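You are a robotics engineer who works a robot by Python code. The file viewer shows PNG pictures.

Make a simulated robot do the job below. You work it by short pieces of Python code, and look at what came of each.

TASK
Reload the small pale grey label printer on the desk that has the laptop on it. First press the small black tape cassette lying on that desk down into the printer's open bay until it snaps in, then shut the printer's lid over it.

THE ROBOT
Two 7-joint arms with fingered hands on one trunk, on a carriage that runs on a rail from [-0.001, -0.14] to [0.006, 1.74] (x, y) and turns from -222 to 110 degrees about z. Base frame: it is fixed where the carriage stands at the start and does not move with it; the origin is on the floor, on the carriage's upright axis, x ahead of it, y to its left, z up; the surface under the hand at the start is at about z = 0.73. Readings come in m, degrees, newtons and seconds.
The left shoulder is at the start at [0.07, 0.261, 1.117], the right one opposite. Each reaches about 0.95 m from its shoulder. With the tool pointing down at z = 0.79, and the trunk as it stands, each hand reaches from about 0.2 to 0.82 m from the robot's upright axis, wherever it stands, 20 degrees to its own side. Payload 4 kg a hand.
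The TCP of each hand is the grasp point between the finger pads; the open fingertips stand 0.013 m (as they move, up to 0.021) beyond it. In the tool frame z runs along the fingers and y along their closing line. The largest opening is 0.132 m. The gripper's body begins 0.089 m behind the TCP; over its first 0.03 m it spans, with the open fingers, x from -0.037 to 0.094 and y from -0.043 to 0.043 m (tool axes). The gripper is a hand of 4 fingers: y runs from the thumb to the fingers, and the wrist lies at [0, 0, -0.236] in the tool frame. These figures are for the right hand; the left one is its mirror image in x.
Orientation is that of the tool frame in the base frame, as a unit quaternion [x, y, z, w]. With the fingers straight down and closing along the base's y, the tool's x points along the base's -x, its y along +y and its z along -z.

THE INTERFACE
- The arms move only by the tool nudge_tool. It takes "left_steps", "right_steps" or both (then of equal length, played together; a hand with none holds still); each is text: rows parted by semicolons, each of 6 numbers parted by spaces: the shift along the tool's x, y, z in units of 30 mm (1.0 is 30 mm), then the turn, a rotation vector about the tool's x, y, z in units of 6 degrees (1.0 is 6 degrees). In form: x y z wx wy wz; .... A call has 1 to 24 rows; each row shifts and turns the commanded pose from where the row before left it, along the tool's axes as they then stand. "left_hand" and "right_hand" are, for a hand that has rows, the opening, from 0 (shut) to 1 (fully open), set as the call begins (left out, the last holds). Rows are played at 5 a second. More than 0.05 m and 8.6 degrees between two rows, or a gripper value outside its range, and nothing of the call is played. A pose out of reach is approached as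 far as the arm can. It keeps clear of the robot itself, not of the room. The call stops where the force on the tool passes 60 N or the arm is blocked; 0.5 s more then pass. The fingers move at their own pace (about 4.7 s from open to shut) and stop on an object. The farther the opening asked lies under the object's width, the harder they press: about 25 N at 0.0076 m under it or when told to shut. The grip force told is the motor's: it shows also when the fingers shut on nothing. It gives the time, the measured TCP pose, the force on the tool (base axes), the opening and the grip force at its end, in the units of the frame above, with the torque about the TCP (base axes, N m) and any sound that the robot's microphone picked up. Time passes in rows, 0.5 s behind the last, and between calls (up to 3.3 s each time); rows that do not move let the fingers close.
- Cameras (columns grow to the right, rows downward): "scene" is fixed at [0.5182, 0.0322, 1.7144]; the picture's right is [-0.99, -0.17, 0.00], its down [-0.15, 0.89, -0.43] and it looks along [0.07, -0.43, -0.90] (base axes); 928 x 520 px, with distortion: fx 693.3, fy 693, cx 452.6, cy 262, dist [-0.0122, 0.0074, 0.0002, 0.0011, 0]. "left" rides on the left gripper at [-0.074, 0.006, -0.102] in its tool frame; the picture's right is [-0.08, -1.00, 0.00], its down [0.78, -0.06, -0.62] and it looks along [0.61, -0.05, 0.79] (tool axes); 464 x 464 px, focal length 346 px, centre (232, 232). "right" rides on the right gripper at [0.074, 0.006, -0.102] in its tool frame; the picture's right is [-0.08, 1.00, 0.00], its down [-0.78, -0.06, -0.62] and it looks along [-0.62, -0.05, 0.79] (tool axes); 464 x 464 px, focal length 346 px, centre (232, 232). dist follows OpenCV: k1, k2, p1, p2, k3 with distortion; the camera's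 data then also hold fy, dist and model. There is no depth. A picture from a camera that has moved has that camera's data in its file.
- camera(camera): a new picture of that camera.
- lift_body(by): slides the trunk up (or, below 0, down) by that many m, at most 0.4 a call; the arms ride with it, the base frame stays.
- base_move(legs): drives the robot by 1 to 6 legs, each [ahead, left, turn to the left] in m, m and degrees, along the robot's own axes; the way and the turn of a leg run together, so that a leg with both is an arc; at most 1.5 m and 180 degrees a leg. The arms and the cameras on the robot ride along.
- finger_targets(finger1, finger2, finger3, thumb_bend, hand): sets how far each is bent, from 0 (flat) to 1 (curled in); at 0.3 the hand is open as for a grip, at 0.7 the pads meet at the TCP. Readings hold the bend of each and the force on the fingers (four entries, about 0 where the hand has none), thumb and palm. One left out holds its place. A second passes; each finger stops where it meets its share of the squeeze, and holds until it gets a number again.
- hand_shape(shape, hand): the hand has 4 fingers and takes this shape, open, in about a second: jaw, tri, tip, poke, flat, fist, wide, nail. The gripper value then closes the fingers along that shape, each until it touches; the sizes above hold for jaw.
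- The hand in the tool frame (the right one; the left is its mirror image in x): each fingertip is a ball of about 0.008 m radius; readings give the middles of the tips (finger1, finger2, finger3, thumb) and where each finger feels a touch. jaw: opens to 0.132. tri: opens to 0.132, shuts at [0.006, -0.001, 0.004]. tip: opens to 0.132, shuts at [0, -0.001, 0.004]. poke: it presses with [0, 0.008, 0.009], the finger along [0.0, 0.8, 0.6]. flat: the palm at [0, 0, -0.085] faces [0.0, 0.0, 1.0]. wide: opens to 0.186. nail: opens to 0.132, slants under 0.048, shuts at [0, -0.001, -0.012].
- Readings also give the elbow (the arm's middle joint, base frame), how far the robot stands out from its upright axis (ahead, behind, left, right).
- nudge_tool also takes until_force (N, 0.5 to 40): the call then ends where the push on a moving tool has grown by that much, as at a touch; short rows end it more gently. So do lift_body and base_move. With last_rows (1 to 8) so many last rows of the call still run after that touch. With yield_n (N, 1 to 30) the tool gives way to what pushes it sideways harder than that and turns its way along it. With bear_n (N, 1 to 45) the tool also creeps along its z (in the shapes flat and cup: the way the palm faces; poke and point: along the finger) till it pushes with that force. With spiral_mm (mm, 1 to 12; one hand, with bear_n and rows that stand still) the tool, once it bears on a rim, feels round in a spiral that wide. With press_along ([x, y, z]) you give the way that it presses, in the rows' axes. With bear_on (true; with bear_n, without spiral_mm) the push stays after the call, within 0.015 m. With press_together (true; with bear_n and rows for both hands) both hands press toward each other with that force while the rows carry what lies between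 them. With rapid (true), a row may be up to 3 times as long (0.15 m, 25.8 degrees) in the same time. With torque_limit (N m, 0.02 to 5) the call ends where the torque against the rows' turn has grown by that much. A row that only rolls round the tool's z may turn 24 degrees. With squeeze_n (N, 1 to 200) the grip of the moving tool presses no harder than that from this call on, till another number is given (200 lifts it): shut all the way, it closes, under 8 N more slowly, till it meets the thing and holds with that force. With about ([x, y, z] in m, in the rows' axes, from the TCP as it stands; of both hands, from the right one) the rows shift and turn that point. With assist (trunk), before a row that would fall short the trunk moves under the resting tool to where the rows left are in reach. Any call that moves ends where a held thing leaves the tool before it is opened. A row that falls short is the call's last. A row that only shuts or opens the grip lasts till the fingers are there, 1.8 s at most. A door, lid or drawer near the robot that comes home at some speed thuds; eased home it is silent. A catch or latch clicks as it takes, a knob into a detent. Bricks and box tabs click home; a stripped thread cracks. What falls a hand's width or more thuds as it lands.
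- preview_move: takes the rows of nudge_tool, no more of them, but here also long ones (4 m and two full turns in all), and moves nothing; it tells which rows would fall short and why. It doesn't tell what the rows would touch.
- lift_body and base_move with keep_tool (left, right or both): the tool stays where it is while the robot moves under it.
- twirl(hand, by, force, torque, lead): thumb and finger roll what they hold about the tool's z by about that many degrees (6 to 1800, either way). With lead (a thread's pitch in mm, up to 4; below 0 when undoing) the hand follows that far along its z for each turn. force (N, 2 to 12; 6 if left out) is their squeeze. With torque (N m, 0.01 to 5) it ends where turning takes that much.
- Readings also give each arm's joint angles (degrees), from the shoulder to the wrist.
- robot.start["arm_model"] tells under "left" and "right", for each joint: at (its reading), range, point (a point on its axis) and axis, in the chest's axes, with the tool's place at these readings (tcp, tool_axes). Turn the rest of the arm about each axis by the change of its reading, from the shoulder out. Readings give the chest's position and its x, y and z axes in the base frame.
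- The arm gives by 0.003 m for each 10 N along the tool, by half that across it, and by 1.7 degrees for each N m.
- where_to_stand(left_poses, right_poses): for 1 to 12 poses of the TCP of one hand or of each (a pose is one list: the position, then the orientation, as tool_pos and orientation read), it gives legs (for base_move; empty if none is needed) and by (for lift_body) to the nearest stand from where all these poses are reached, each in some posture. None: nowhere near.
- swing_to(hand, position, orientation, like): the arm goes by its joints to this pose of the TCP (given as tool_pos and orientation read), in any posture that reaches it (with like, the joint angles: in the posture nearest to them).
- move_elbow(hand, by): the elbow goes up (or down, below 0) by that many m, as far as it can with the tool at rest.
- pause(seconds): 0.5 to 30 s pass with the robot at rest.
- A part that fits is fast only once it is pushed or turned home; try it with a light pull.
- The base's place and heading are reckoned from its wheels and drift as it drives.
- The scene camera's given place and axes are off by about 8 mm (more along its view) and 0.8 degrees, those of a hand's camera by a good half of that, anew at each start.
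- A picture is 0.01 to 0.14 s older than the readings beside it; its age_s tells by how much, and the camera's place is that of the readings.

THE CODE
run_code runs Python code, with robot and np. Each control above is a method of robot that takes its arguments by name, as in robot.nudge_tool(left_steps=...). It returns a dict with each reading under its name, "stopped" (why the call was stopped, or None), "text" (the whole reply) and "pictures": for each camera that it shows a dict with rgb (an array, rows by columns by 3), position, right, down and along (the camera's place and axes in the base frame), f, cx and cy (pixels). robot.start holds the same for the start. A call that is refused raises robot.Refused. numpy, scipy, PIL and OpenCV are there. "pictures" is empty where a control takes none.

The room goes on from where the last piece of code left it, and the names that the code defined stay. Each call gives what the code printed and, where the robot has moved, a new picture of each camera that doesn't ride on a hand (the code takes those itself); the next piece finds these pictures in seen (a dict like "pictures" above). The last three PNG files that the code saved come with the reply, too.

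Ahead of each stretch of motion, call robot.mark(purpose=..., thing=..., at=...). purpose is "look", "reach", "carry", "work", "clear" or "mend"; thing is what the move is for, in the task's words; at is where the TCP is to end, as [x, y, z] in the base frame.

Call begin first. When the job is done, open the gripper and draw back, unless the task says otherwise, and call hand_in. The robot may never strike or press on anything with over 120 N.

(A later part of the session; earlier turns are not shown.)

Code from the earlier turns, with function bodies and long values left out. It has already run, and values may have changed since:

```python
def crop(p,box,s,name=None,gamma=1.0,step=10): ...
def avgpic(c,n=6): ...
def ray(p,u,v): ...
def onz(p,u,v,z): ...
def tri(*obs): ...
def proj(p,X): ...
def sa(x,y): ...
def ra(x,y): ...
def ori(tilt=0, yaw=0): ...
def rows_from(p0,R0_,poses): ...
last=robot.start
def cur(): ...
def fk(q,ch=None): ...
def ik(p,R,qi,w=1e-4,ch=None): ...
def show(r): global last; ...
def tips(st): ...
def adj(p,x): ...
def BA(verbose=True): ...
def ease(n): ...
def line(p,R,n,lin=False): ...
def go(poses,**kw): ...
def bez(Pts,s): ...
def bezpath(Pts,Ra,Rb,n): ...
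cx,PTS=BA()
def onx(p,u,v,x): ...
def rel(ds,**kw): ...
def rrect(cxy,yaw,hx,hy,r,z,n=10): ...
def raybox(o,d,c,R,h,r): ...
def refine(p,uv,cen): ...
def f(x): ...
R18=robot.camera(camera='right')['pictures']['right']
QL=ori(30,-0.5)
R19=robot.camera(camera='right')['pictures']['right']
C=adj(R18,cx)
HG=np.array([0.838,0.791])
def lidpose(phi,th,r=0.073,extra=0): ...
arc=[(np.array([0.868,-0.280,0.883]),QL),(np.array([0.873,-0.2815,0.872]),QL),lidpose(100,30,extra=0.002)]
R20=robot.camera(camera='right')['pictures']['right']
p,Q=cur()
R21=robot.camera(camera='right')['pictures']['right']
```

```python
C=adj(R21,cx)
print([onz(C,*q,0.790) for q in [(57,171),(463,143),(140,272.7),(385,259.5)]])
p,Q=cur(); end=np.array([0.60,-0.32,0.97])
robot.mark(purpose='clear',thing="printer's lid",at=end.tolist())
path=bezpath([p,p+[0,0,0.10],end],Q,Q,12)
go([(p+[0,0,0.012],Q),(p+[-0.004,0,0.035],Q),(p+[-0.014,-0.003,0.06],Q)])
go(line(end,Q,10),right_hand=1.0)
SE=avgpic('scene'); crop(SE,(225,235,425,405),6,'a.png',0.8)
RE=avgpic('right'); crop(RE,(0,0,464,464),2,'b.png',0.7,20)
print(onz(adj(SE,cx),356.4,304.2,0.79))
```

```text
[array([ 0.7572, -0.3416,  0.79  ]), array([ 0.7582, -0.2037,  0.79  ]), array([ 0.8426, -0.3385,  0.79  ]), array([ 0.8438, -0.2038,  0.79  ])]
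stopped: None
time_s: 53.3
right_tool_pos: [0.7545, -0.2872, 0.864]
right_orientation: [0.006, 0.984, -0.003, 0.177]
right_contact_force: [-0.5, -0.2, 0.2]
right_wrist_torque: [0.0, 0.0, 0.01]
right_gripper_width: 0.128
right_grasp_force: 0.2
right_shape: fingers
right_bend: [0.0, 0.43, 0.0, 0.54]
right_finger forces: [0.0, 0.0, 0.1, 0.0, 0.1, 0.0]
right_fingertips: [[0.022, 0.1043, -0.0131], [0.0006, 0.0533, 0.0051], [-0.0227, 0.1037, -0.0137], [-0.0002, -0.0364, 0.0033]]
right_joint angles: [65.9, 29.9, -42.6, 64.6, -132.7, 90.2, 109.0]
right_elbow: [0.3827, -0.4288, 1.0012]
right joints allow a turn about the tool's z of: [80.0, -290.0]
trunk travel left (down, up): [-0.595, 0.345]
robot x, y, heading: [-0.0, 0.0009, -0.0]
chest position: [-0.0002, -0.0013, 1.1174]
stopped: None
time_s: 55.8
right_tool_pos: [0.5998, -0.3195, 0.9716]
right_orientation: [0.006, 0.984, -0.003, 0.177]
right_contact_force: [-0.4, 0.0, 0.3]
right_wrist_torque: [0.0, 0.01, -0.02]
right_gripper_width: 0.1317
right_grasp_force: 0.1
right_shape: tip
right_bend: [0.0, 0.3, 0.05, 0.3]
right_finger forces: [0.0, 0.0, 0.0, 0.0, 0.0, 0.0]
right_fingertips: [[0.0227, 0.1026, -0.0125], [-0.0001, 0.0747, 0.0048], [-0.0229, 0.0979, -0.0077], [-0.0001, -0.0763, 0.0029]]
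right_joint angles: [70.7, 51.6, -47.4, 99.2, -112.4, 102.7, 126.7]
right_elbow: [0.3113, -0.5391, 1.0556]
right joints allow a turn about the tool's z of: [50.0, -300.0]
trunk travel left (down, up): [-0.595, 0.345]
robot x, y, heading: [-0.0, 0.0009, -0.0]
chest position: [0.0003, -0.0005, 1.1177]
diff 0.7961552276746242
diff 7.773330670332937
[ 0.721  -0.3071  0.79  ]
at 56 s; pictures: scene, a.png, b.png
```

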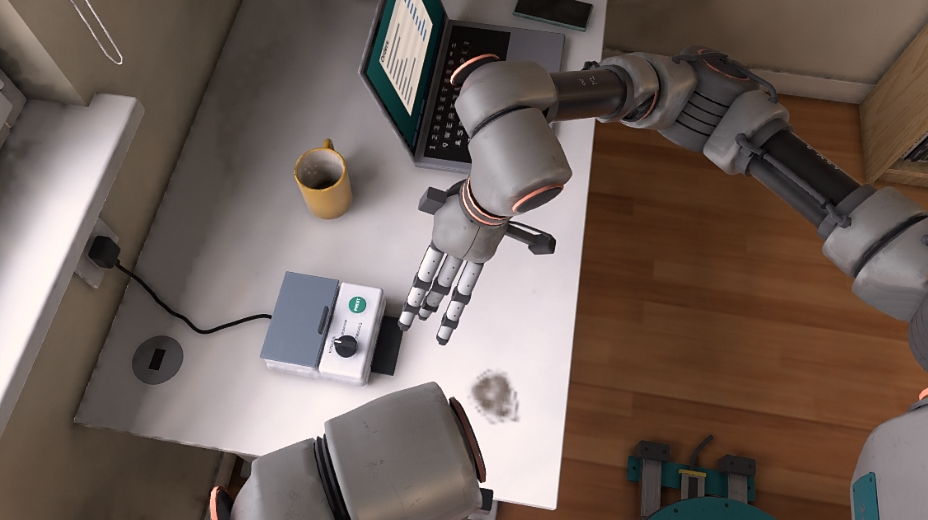

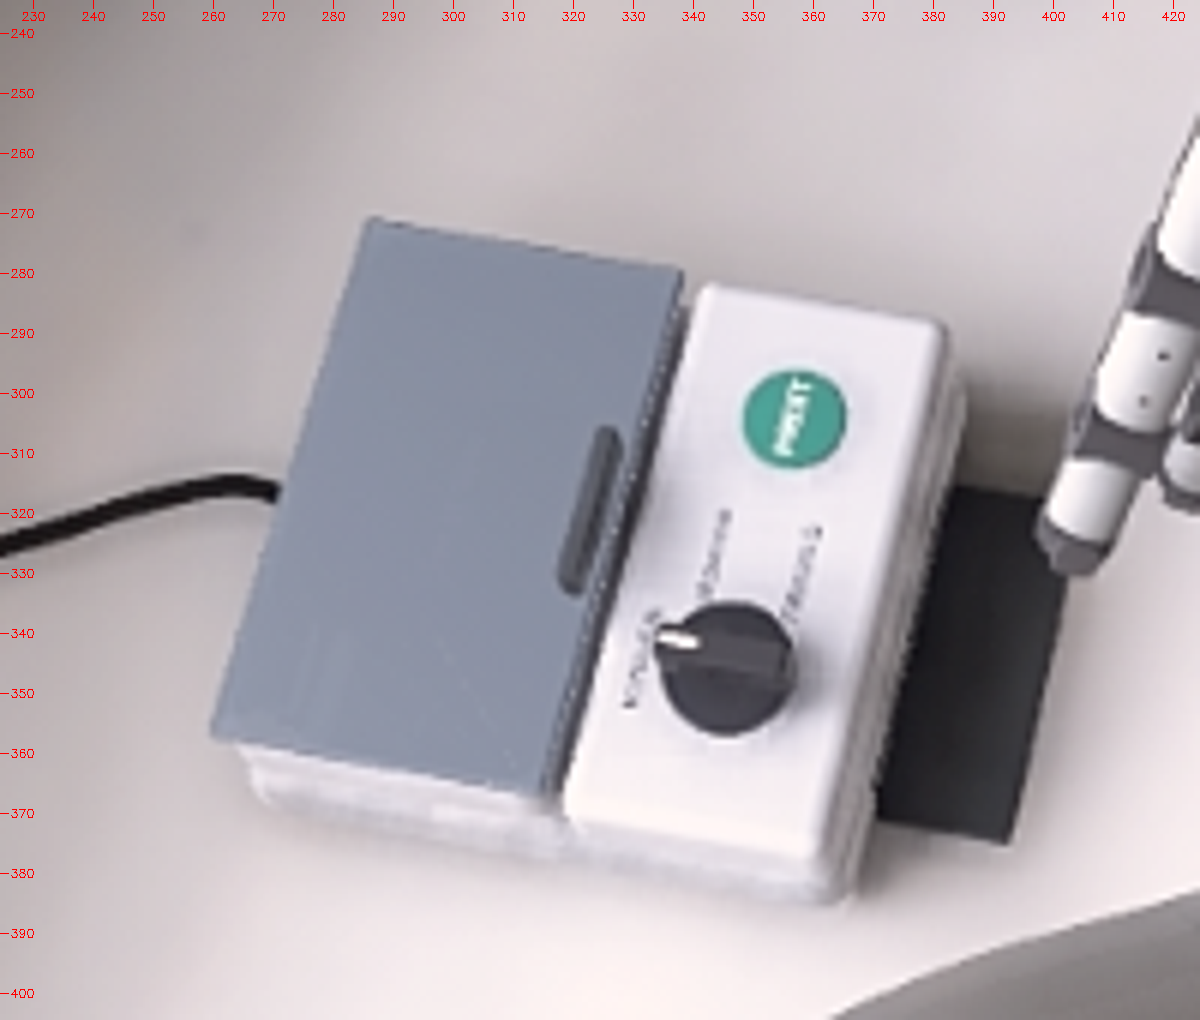

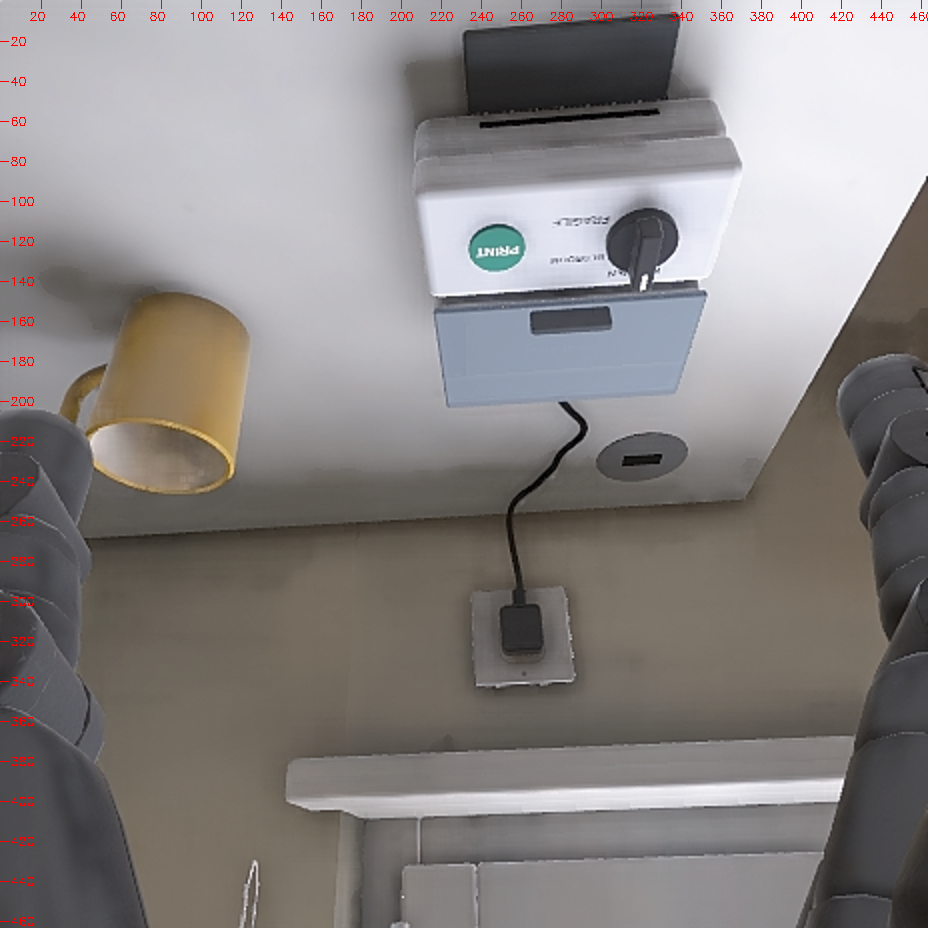

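Request:
hand_in()

```text
Handed in.
```

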